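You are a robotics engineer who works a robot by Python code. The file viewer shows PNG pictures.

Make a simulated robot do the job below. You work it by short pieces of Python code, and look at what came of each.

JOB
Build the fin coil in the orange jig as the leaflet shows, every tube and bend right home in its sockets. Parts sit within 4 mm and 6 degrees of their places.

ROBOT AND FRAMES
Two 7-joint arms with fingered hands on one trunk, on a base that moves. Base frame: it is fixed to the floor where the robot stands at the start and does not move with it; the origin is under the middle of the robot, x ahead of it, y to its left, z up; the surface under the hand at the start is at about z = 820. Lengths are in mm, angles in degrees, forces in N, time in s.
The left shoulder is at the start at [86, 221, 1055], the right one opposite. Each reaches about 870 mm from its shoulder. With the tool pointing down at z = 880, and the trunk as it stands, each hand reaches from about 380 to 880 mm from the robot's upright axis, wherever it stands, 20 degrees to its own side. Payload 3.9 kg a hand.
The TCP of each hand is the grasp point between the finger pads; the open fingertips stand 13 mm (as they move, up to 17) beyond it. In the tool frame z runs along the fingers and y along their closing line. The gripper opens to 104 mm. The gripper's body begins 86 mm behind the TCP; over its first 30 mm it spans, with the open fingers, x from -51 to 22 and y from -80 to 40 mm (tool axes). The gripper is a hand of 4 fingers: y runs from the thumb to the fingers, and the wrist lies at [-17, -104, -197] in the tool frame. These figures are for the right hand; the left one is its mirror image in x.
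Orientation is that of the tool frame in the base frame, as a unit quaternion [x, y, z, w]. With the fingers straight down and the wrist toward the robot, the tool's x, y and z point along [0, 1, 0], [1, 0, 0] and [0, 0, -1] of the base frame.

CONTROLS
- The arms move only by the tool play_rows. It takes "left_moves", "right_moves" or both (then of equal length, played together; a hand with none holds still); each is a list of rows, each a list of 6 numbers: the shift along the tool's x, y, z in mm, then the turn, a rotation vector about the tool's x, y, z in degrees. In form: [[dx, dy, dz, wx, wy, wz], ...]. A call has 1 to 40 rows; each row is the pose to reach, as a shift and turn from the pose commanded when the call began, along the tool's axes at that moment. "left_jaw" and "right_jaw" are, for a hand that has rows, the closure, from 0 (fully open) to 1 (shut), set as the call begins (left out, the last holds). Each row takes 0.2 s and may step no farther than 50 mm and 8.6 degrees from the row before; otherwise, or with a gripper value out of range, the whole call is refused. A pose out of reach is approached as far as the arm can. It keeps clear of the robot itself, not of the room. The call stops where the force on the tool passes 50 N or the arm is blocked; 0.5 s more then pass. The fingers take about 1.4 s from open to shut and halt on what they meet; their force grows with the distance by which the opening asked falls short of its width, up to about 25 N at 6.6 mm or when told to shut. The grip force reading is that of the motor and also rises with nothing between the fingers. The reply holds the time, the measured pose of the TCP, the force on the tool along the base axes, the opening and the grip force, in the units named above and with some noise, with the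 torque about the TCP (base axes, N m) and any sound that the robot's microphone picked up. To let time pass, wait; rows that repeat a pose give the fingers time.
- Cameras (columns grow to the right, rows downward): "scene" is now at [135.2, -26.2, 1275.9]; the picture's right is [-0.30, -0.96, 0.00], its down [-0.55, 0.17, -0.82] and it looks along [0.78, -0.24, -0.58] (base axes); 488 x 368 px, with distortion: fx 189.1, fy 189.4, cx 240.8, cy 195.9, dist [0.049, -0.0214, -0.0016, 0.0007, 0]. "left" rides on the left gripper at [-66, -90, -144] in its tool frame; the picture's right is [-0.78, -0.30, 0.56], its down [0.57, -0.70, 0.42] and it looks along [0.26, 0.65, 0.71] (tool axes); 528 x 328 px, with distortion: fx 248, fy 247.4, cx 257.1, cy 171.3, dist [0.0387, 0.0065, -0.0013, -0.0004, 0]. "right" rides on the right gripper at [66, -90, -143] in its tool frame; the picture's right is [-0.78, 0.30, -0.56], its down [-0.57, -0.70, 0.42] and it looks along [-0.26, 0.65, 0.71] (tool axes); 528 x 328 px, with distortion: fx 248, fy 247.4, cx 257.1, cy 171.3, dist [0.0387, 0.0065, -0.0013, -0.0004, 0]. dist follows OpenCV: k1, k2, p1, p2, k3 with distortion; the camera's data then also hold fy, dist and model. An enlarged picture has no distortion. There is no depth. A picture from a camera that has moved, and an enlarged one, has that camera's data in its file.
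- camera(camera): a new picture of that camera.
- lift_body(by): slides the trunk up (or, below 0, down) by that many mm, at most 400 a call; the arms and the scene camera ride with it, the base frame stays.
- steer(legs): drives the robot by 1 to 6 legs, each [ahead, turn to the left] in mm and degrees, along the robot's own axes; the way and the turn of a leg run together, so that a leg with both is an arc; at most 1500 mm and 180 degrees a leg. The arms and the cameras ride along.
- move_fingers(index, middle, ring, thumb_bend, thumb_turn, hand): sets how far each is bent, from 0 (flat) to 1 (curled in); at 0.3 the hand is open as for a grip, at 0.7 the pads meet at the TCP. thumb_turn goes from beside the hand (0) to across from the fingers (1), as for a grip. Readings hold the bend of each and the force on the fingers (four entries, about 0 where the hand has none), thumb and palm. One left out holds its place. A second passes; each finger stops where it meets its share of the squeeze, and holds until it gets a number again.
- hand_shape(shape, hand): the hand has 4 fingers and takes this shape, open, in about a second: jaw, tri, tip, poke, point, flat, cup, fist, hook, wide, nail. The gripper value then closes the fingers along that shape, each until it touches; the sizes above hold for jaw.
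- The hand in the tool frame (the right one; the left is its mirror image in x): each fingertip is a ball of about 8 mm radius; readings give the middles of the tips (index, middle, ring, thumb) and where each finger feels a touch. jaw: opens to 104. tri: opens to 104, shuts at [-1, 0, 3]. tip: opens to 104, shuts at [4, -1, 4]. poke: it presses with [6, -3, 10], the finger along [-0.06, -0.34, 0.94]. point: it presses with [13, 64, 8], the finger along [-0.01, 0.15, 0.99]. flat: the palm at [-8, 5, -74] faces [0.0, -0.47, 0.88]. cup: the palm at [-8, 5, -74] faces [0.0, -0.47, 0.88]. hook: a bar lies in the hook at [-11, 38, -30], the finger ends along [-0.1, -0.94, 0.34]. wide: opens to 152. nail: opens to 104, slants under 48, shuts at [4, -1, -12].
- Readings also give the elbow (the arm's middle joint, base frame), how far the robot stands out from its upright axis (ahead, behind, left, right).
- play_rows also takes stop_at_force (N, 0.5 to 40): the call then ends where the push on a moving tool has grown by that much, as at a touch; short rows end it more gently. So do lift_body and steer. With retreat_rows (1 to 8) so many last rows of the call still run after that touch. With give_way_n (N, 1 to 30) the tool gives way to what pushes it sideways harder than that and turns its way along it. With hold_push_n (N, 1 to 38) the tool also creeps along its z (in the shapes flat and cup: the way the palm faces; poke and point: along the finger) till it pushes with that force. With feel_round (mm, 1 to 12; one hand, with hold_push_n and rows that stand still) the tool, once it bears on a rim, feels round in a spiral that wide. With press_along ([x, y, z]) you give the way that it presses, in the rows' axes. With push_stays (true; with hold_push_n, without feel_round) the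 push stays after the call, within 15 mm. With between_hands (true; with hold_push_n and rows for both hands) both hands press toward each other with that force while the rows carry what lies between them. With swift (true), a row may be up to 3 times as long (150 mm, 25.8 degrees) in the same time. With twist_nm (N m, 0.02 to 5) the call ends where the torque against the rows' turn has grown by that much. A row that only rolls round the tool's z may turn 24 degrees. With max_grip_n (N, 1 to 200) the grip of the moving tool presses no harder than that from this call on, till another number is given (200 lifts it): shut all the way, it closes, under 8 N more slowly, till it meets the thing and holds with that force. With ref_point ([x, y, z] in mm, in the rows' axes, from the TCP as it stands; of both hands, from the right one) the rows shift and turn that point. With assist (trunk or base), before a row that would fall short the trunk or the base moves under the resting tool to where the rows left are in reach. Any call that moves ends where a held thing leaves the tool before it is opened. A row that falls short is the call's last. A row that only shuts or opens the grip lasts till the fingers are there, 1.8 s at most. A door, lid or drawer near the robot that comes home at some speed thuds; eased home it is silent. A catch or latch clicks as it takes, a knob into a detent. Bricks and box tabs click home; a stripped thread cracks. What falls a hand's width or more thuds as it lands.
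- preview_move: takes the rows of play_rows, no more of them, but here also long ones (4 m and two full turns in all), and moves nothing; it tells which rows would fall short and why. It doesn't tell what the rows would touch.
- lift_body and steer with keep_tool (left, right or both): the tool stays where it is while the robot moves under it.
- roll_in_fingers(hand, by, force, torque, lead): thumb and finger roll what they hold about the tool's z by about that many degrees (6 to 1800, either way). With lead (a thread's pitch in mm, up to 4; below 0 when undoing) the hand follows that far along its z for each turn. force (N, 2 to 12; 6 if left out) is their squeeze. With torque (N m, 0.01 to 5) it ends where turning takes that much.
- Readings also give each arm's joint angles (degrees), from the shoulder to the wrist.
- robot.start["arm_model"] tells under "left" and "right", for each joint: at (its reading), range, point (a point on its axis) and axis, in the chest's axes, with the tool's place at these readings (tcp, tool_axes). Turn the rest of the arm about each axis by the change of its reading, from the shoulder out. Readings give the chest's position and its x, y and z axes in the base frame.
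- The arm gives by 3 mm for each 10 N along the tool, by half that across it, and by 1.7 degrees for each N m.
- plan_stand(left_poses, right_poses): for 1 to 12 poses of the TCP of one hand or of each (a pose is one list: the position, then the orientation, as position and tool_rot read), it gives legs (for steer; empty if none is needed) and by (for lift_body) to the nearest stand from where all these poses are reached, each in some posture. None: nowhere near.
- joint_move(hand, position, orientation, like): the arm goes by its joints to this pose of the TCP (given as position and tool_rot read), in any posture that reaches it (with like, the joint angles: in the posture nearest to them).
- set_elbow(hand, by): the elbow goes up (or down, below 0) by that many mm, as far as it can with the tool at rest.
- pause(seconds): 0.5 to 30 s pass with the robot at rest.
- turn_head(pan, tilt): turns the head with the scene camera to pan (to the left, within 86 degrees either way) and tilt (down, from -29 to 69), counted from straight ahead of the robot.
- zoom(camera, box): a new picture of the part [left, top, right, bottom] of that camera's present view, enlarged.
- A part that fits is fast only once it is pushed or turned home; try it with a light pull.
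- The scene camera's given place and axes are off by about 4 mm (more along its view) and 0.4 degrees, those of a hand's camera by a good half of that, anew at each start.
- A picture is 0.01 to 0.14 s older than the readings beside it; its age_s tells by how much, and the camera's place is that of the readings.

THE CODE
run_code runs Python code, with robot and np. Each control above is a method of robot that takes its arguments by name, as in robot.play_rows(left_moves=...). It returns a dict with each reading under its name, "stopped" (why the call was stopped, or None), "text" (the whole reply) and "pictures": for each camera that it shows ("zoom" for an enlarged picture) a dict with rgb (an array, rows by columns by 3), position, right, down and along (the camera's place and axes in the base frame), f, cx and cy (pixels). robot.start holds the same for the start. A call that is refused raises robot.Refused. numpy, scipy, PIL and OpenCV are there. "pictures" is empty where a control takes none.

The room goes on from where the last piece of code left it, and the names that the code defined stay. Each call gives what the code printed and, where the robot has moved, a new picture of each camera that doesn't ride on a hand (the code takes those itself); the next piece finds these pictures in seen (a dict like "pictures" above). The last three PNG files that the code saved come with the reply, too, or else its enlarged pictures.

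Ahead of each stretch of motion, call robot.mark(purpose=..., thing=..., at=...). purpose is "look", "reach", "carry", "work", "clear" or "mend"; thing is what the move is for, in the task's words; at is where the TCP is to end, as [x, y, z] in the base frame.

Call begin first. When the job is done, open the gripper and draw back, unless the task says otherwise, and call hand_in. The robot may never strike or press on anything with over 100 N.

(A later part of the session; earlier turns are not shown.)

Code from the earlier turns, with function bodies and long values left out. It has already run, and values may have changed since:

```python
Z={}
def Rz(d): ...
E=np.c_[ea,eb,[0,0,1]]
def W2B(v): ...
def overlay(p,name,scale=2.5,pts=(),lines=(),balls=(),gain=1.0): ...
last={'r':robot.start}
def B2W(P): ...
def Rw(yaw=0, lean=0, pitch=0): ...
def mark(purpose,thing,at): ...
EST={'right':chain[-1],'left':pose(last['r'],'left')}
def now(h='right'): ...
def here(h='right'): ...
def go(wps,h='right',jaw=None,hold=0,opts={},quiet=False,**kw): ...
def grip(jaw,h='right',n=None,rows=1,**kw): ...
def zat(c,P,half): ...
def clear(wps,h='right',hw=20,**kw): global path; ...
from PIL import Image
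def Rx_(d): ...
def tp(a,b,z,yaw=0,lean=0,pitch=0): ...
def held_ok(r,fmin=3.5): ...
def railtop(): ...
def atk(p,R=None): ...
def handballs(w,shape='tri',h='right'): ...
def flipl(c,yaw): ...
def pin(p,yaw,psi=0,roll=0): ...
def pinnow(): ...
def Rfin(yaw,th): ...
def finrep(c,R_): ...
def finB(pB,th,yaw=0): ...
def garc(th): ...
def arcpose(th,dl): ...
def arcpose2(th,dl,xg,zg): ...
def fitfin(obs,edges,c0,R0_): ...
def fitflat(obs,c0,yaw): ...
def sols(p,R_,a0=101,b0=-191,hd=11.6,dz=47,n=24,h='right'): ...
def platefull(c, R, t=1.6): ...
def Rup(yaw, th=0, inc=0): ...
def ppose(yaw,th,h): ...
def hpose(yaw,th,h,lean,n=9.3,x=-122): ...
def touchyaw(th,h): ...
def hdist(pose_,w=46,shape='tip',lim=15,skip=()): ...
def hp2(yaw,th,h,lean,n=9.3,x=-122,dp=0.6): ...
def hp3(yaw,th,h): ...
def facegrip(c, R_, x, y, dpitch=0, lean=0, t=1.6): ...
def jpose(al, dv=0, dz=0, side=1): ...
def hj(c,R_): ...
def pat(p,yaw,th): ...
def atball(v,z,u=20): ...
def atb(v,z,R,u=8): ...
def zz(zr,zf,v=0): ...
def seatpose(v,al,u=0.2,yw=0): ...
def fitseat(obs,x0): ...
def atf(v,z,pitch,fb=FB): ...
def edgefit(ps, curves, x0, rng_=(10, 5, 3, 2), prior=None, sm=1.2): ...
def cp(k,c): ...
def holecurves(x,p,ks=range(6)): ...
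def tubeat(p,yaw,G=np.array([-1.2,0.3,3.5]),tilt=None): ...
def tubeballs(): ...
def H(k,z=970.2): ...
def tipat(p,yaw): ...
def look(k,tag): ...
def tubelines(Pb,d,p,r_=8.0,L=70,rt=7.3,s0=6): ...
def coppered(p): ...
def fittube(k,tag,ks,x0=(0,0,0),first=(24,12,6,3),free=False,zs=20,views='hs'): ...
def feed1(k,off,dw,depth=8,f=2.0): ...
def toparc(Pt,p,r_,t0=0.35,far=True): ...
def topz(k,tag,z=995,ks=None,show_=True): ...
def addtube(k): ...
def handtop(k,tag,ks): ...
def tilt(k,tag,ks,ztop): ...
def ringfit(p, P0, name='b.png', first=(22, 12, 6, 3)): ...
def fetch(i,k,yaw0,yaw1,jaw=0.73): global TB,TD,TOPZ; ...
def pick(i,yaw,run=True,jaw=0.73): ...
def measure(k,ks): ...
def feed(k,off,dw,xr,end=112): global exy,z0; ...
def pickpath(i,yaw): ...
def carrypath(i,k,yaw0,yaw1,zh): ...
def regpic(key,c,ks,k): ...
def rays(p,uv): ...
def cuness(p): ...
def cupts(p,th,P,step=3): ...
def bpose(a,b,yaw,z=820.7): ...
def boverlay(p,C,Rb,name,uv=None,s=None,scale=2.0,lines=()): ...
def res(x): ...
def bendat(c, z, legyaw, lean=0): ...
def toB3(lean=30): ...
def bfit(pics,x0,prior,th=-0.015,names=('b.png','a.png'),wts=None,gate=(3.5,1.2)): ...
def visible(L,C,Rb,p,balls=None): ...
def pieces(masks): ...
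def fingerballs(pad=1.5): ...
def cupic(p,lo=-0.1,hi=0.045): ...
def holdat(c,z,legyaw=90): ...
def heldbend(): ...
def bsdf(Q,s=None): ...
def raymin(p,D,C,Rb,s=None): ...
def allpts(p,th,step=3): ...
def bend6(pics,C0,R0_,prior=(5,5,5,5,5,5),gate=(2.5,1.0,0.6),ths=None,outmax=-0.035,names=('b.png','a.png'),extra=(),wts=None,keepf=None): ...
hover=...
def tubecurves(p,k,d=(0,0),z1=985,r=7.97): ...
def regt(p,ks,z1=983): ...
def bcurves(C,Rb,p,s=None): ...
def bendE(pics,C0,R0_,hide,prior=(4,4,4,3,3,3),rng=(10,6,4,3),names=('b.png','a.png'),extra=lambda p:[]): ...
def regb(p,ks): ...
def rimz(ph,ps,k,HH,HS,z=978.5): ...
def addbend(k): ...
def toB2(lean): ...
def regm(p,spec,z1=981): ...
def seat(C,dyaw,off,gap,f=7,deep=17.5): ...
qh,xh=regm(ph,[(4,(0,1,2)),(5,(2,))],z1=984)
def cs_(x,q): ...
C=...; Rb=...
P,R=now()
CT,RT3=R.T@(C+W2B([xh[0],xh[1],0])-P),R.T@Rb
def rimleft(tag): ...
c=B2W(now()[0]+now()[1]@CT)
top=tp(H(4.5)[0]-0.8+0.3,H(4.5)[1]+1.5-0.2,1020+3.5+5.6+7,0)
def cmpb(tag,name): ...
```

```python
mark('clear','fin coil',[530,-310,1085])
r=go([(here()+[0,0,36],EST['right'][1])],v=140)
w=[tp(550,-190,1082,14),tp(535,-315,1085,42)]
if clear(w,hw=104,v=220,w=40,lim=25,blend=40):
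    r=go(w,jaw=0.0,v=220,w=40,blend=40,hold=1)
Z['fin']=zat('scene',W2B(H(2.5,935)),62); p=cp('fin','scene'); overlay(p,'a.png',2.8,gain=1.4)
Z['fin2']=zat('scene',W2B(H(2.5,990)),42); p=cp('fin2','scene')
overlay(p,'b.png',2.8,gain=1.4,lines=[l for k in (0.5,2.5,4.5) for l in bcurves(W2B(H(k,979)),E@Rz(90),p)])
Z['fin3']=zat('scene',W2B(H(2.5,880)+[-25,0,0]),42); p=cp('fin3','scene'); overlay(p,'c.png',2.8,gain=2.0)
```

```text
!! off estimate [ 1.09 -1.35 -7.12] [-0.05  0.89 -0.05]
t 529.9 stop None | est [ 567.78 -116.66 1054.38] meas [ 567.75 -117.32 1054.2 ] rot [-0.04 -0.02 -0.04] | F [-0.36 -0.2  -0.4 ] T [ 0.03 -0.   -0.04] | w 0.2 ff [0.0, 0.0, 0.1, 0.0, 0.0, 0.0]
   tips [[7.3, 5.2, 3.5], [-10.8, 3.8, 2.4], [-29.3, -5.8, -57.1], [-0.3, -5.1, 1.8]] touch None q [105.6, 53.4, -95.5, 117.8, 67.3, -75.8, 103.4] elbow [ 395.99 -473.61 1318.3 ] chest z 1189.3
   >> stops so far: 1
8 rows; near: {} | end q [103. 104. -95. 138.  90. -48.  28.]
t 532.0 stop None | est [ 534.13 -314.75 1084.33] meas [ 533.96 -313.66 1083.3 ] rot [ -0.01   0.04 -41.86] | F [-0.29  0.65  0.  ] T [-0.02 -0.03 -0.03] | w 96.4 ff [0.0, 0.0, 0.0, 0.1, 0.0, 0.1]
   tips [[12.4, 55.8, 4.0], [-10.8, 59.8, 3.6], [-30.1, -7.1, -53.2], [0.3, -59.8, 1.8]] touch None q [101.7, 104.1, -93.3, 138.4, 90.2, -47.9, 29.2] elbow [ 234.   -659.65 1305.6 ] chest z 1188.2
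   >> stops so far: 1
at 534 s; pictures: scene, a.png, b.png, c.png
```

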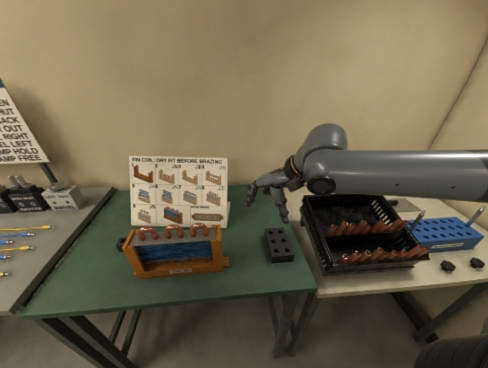

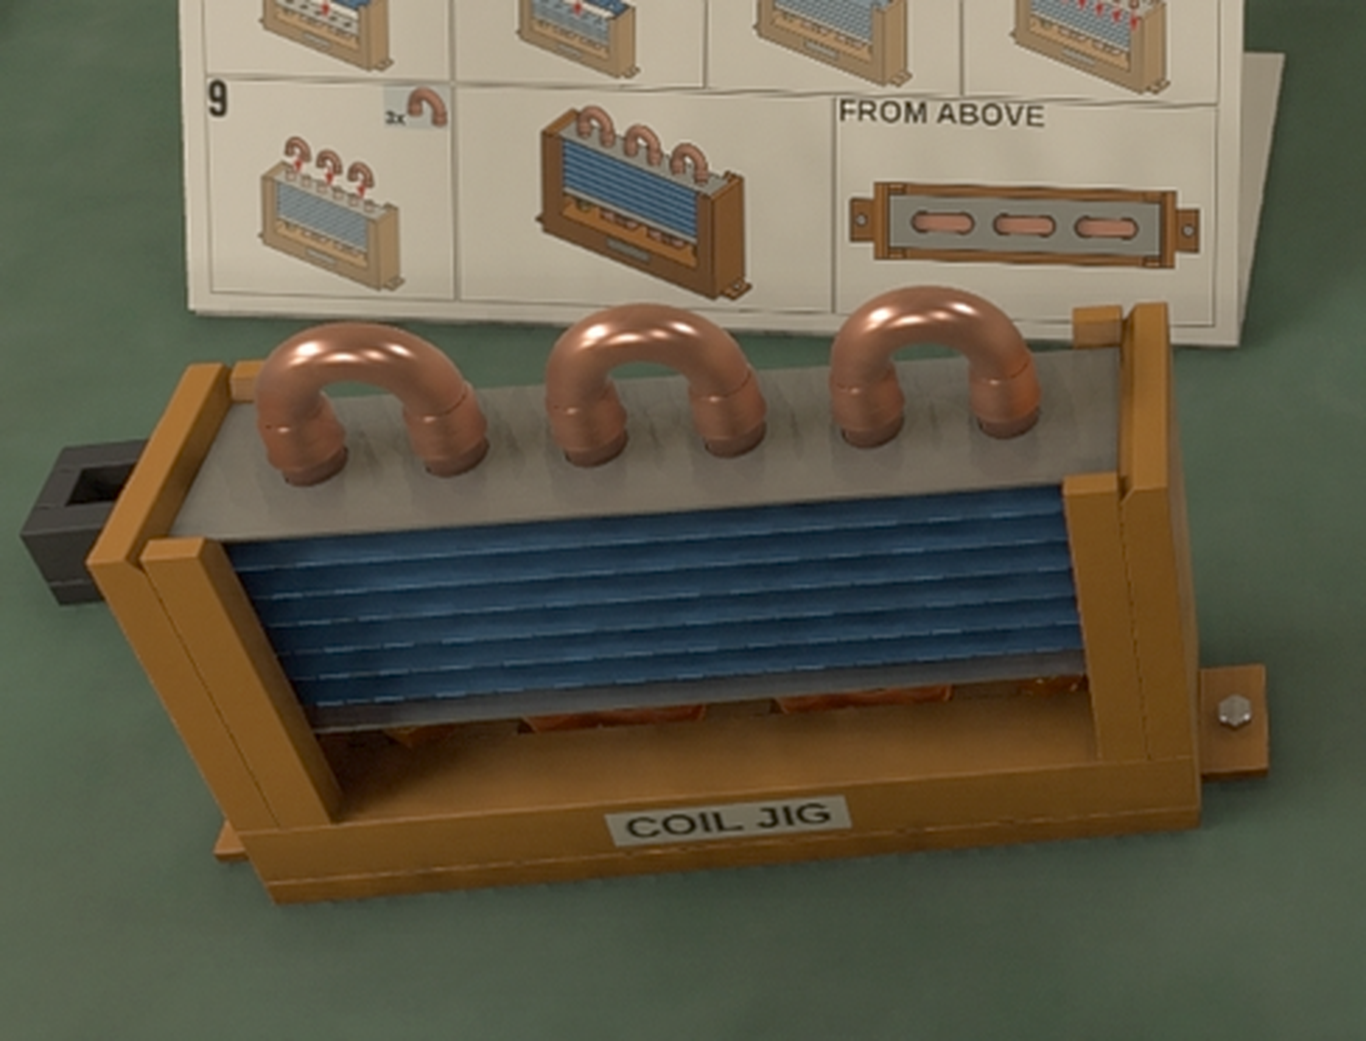

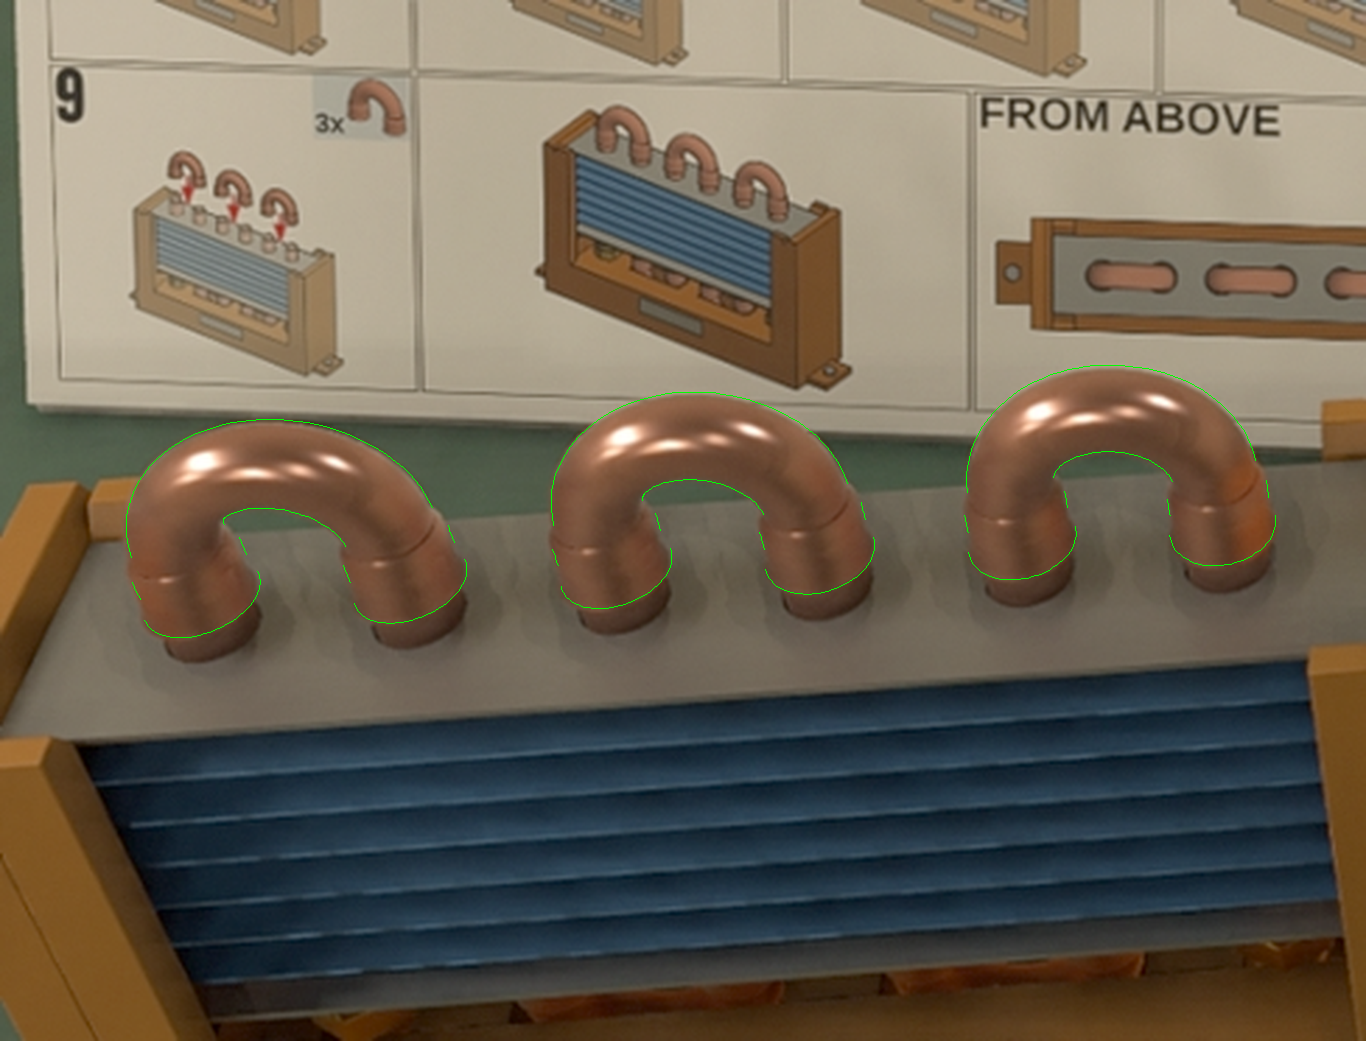

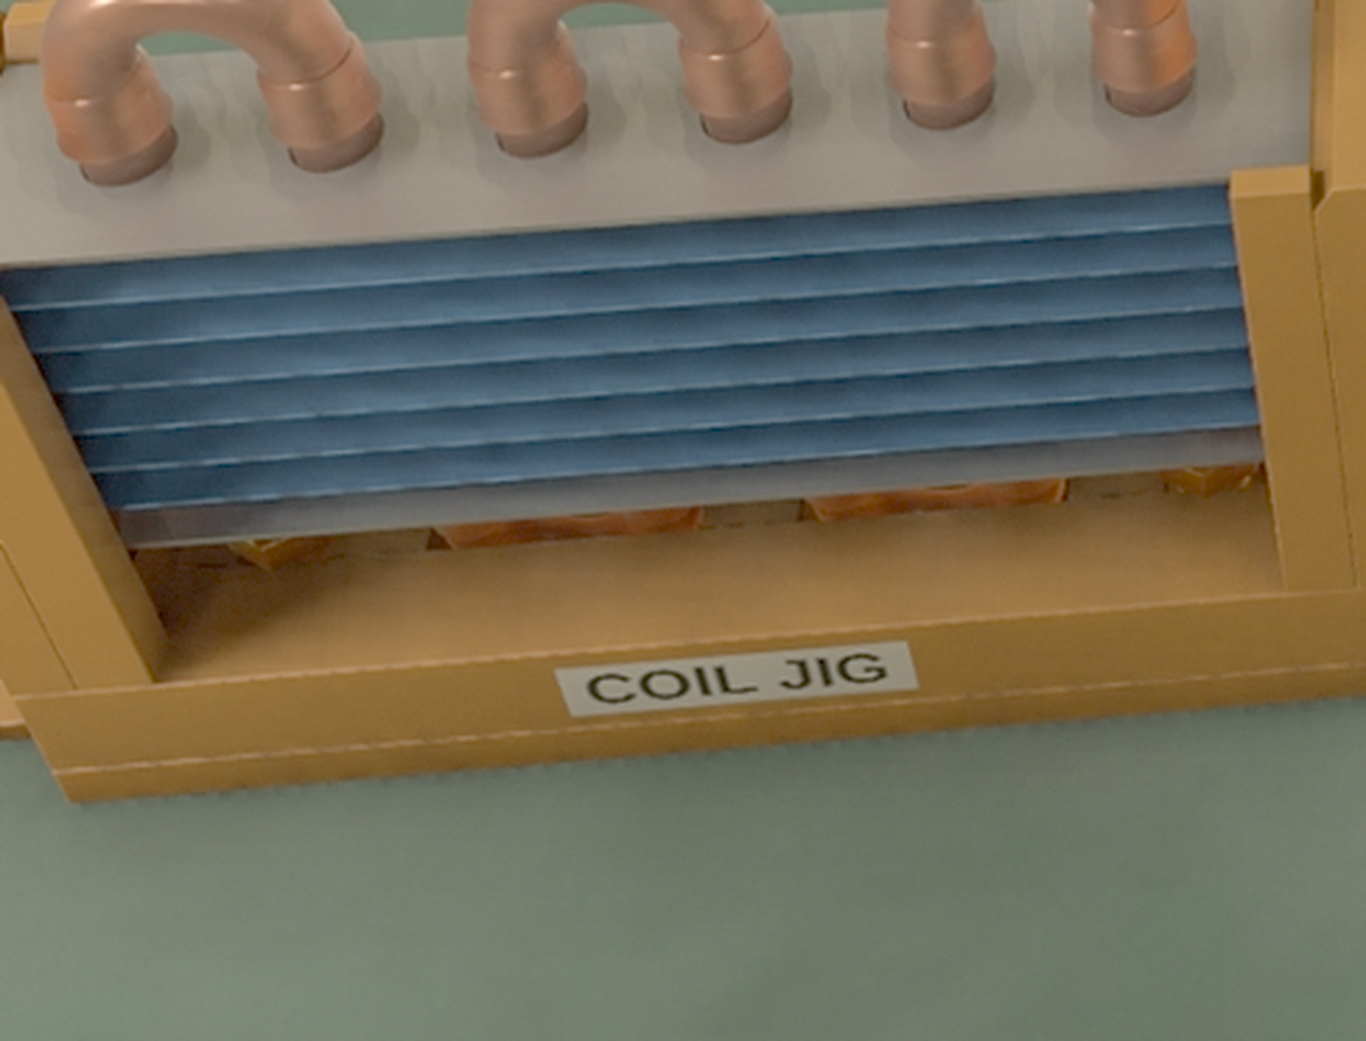

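```python
for k in (0,2,4):
    Z['z%d'%k]=zat('scene',W2B(H(k+.5,995)),17); p=cp('z%d'%k,'scene'); q,x=regb(p,(k,k+1))
    C,Rb=bendE([q],W2B(H(k+.5,979)),E@Rz(90),[[]],prior=(.05,2,4,2,.05,.05),rng=(7,4,3),names=('t.png',))
z=zat('scene',W2B([845,-12,950]),62); im=Image.fromarray(z['rgb']); im.resize((im.width*3,im.height*3),Image.LANCZOS).save('a.png')
print('left',B2W(now('left')[0]),last['r']['left_width'],last['r']['left_contact_force'],'right',B2W(now()[0]),last['r']['right_width'])
p=robot.camera(camera='scene')['pictures']['scene']; im=Image.fromarray(p['rgb']); im.resize((im.width*3,im.height*3),Image.LANCZOS).save('b.png')
```

```text
reg [-0.88 -0.12] 0.44
shift [0.   0.18 0.08 0.17 0.01 0.42] err 0.27 C [567.91  34.95 979.08] x [-0.01  1.    0.  ] z [ 0. -0.  1.]
reg [-1.23 -0.03] 0.27
shift [ 0.01 -0.02  0.44 -0.06  0.01  0.61] err 0.56 C [567.91 -41.25 979.44] x [-0.01  1.   -0.  ] z [0. 0. 1.]
reg [-1.5  -0.16] 0.26
shift [ 0.02  0.01  0.41  0.37  0.   -0.05] err 0.72 C [ 567.93 -117.22  979.41] x [0.   1.   0.01] z [ 0.   -0.01  1.  ]
left [ 241.    409.97 1274.73] 28.5 [-0.1, 0.0, 1.2] right [ 534.13 -314.75 1084.33] 96.4
at 539 s; pictures: t.png, a.png, b.png
```

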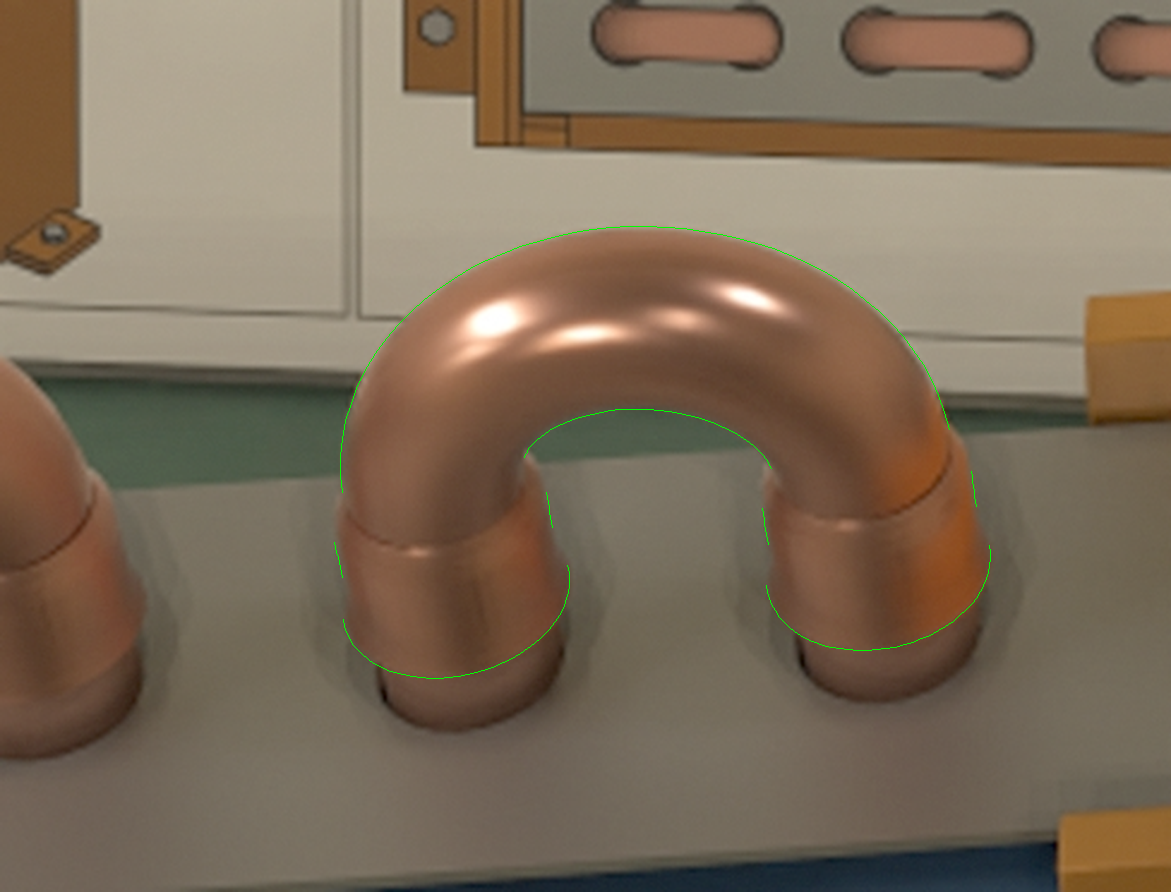

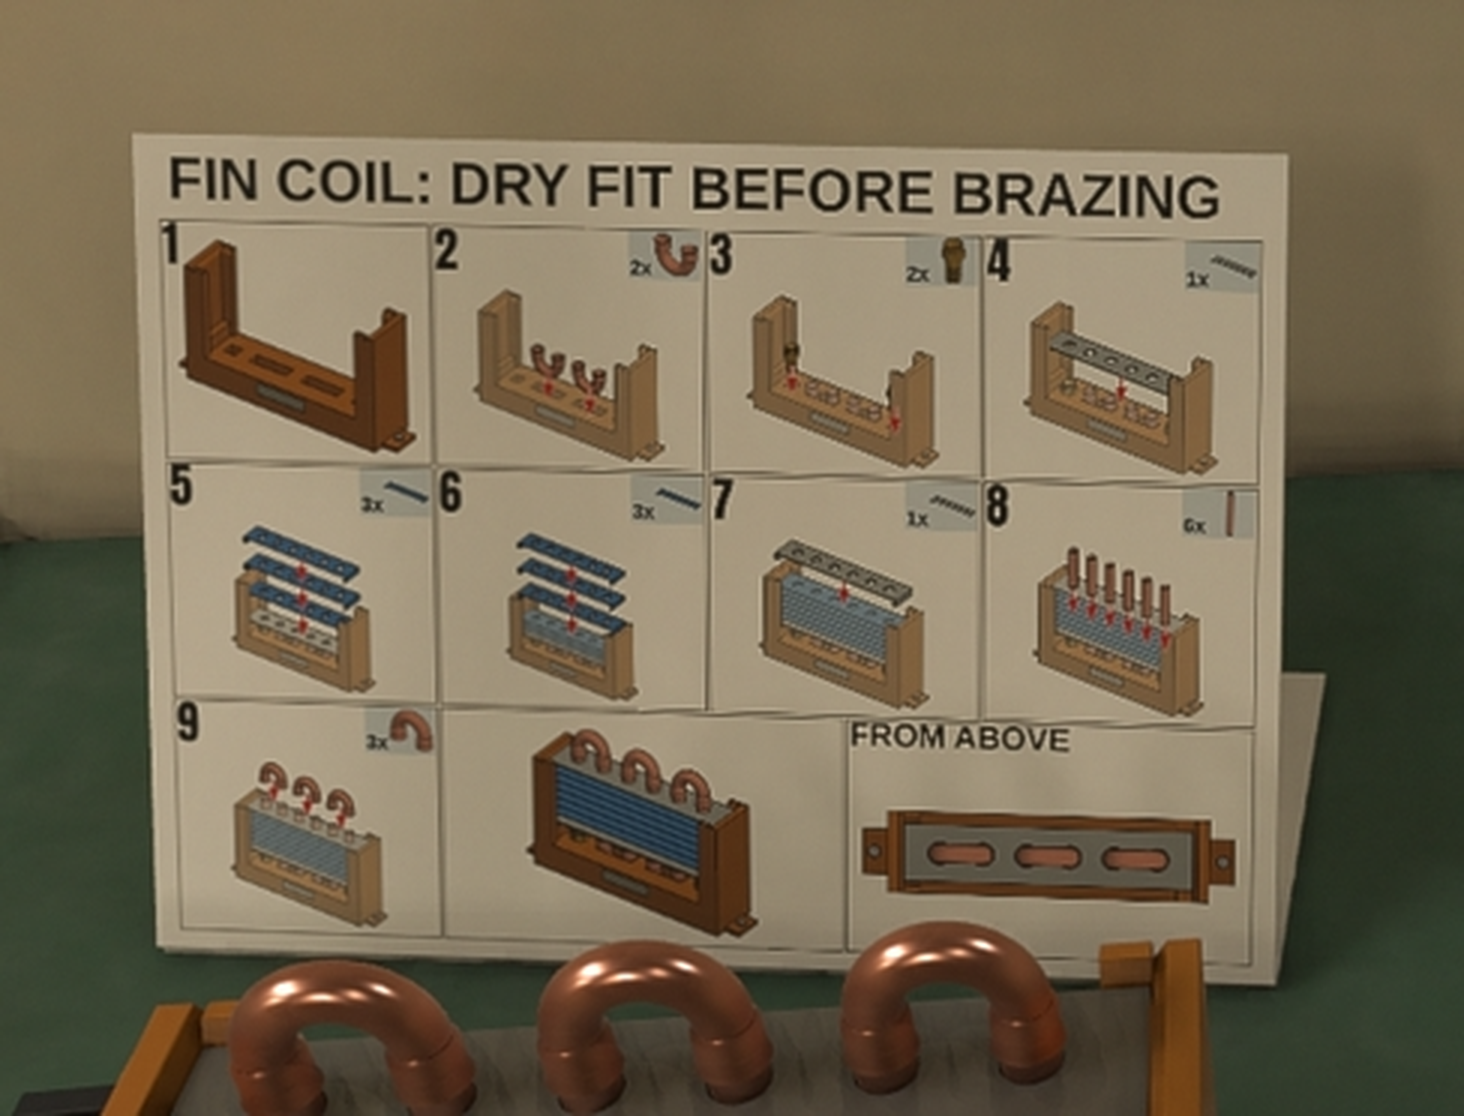

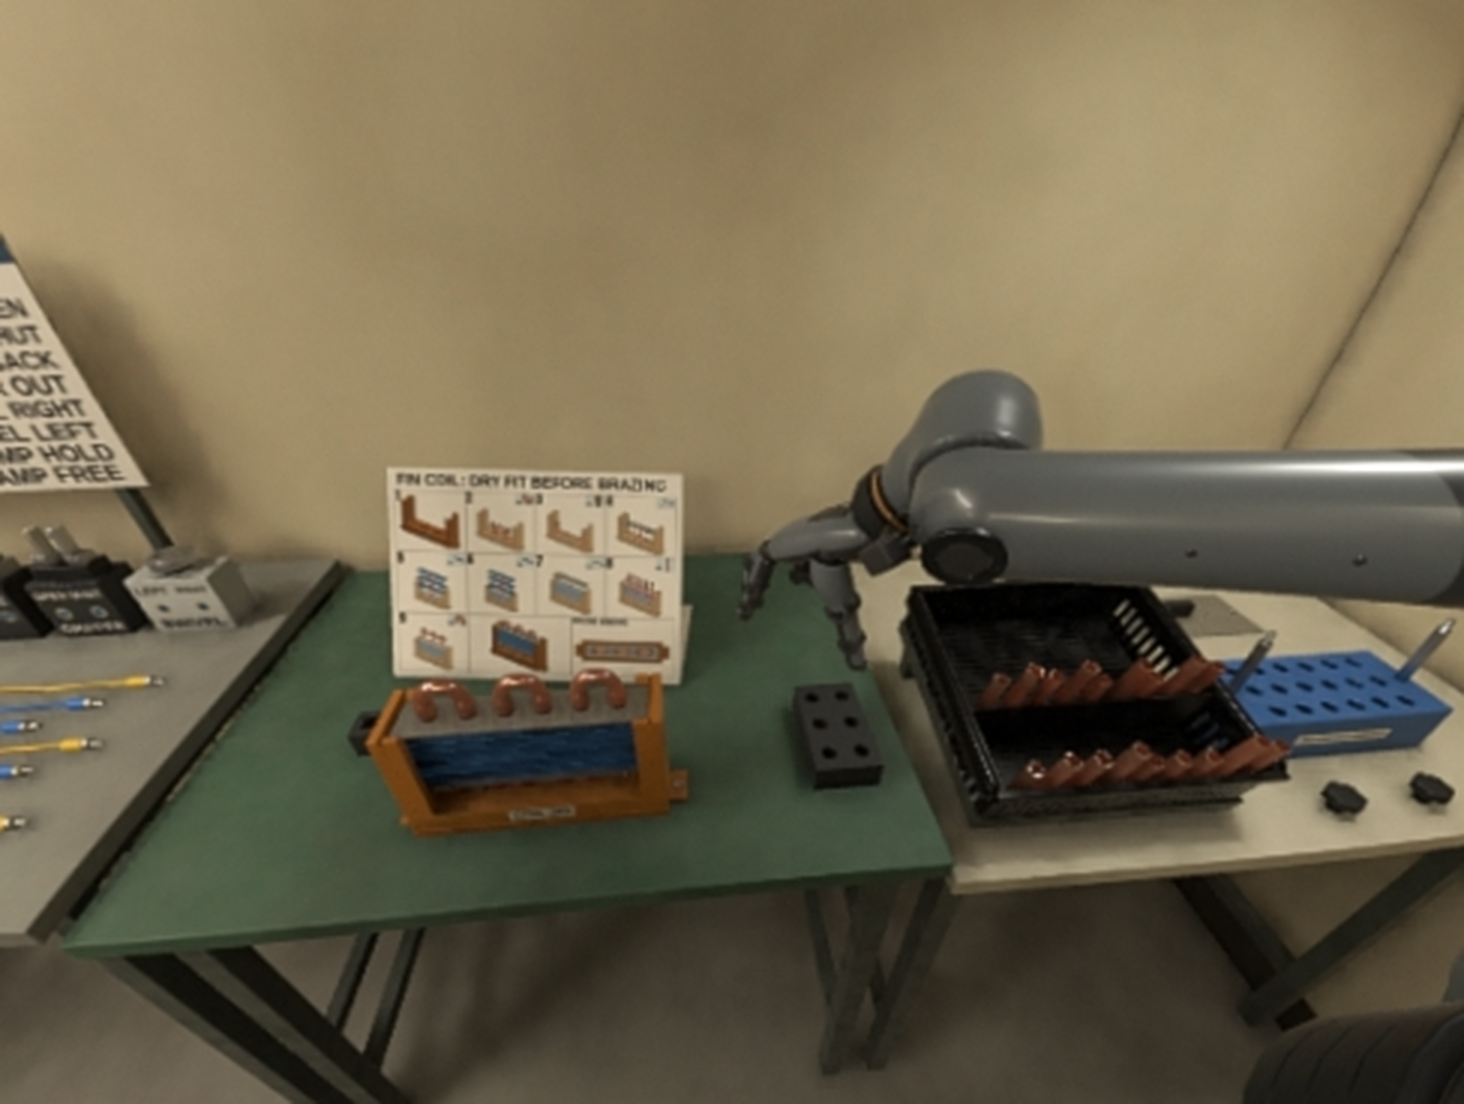

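Request:
hand_in()

```text
Handed in.
```

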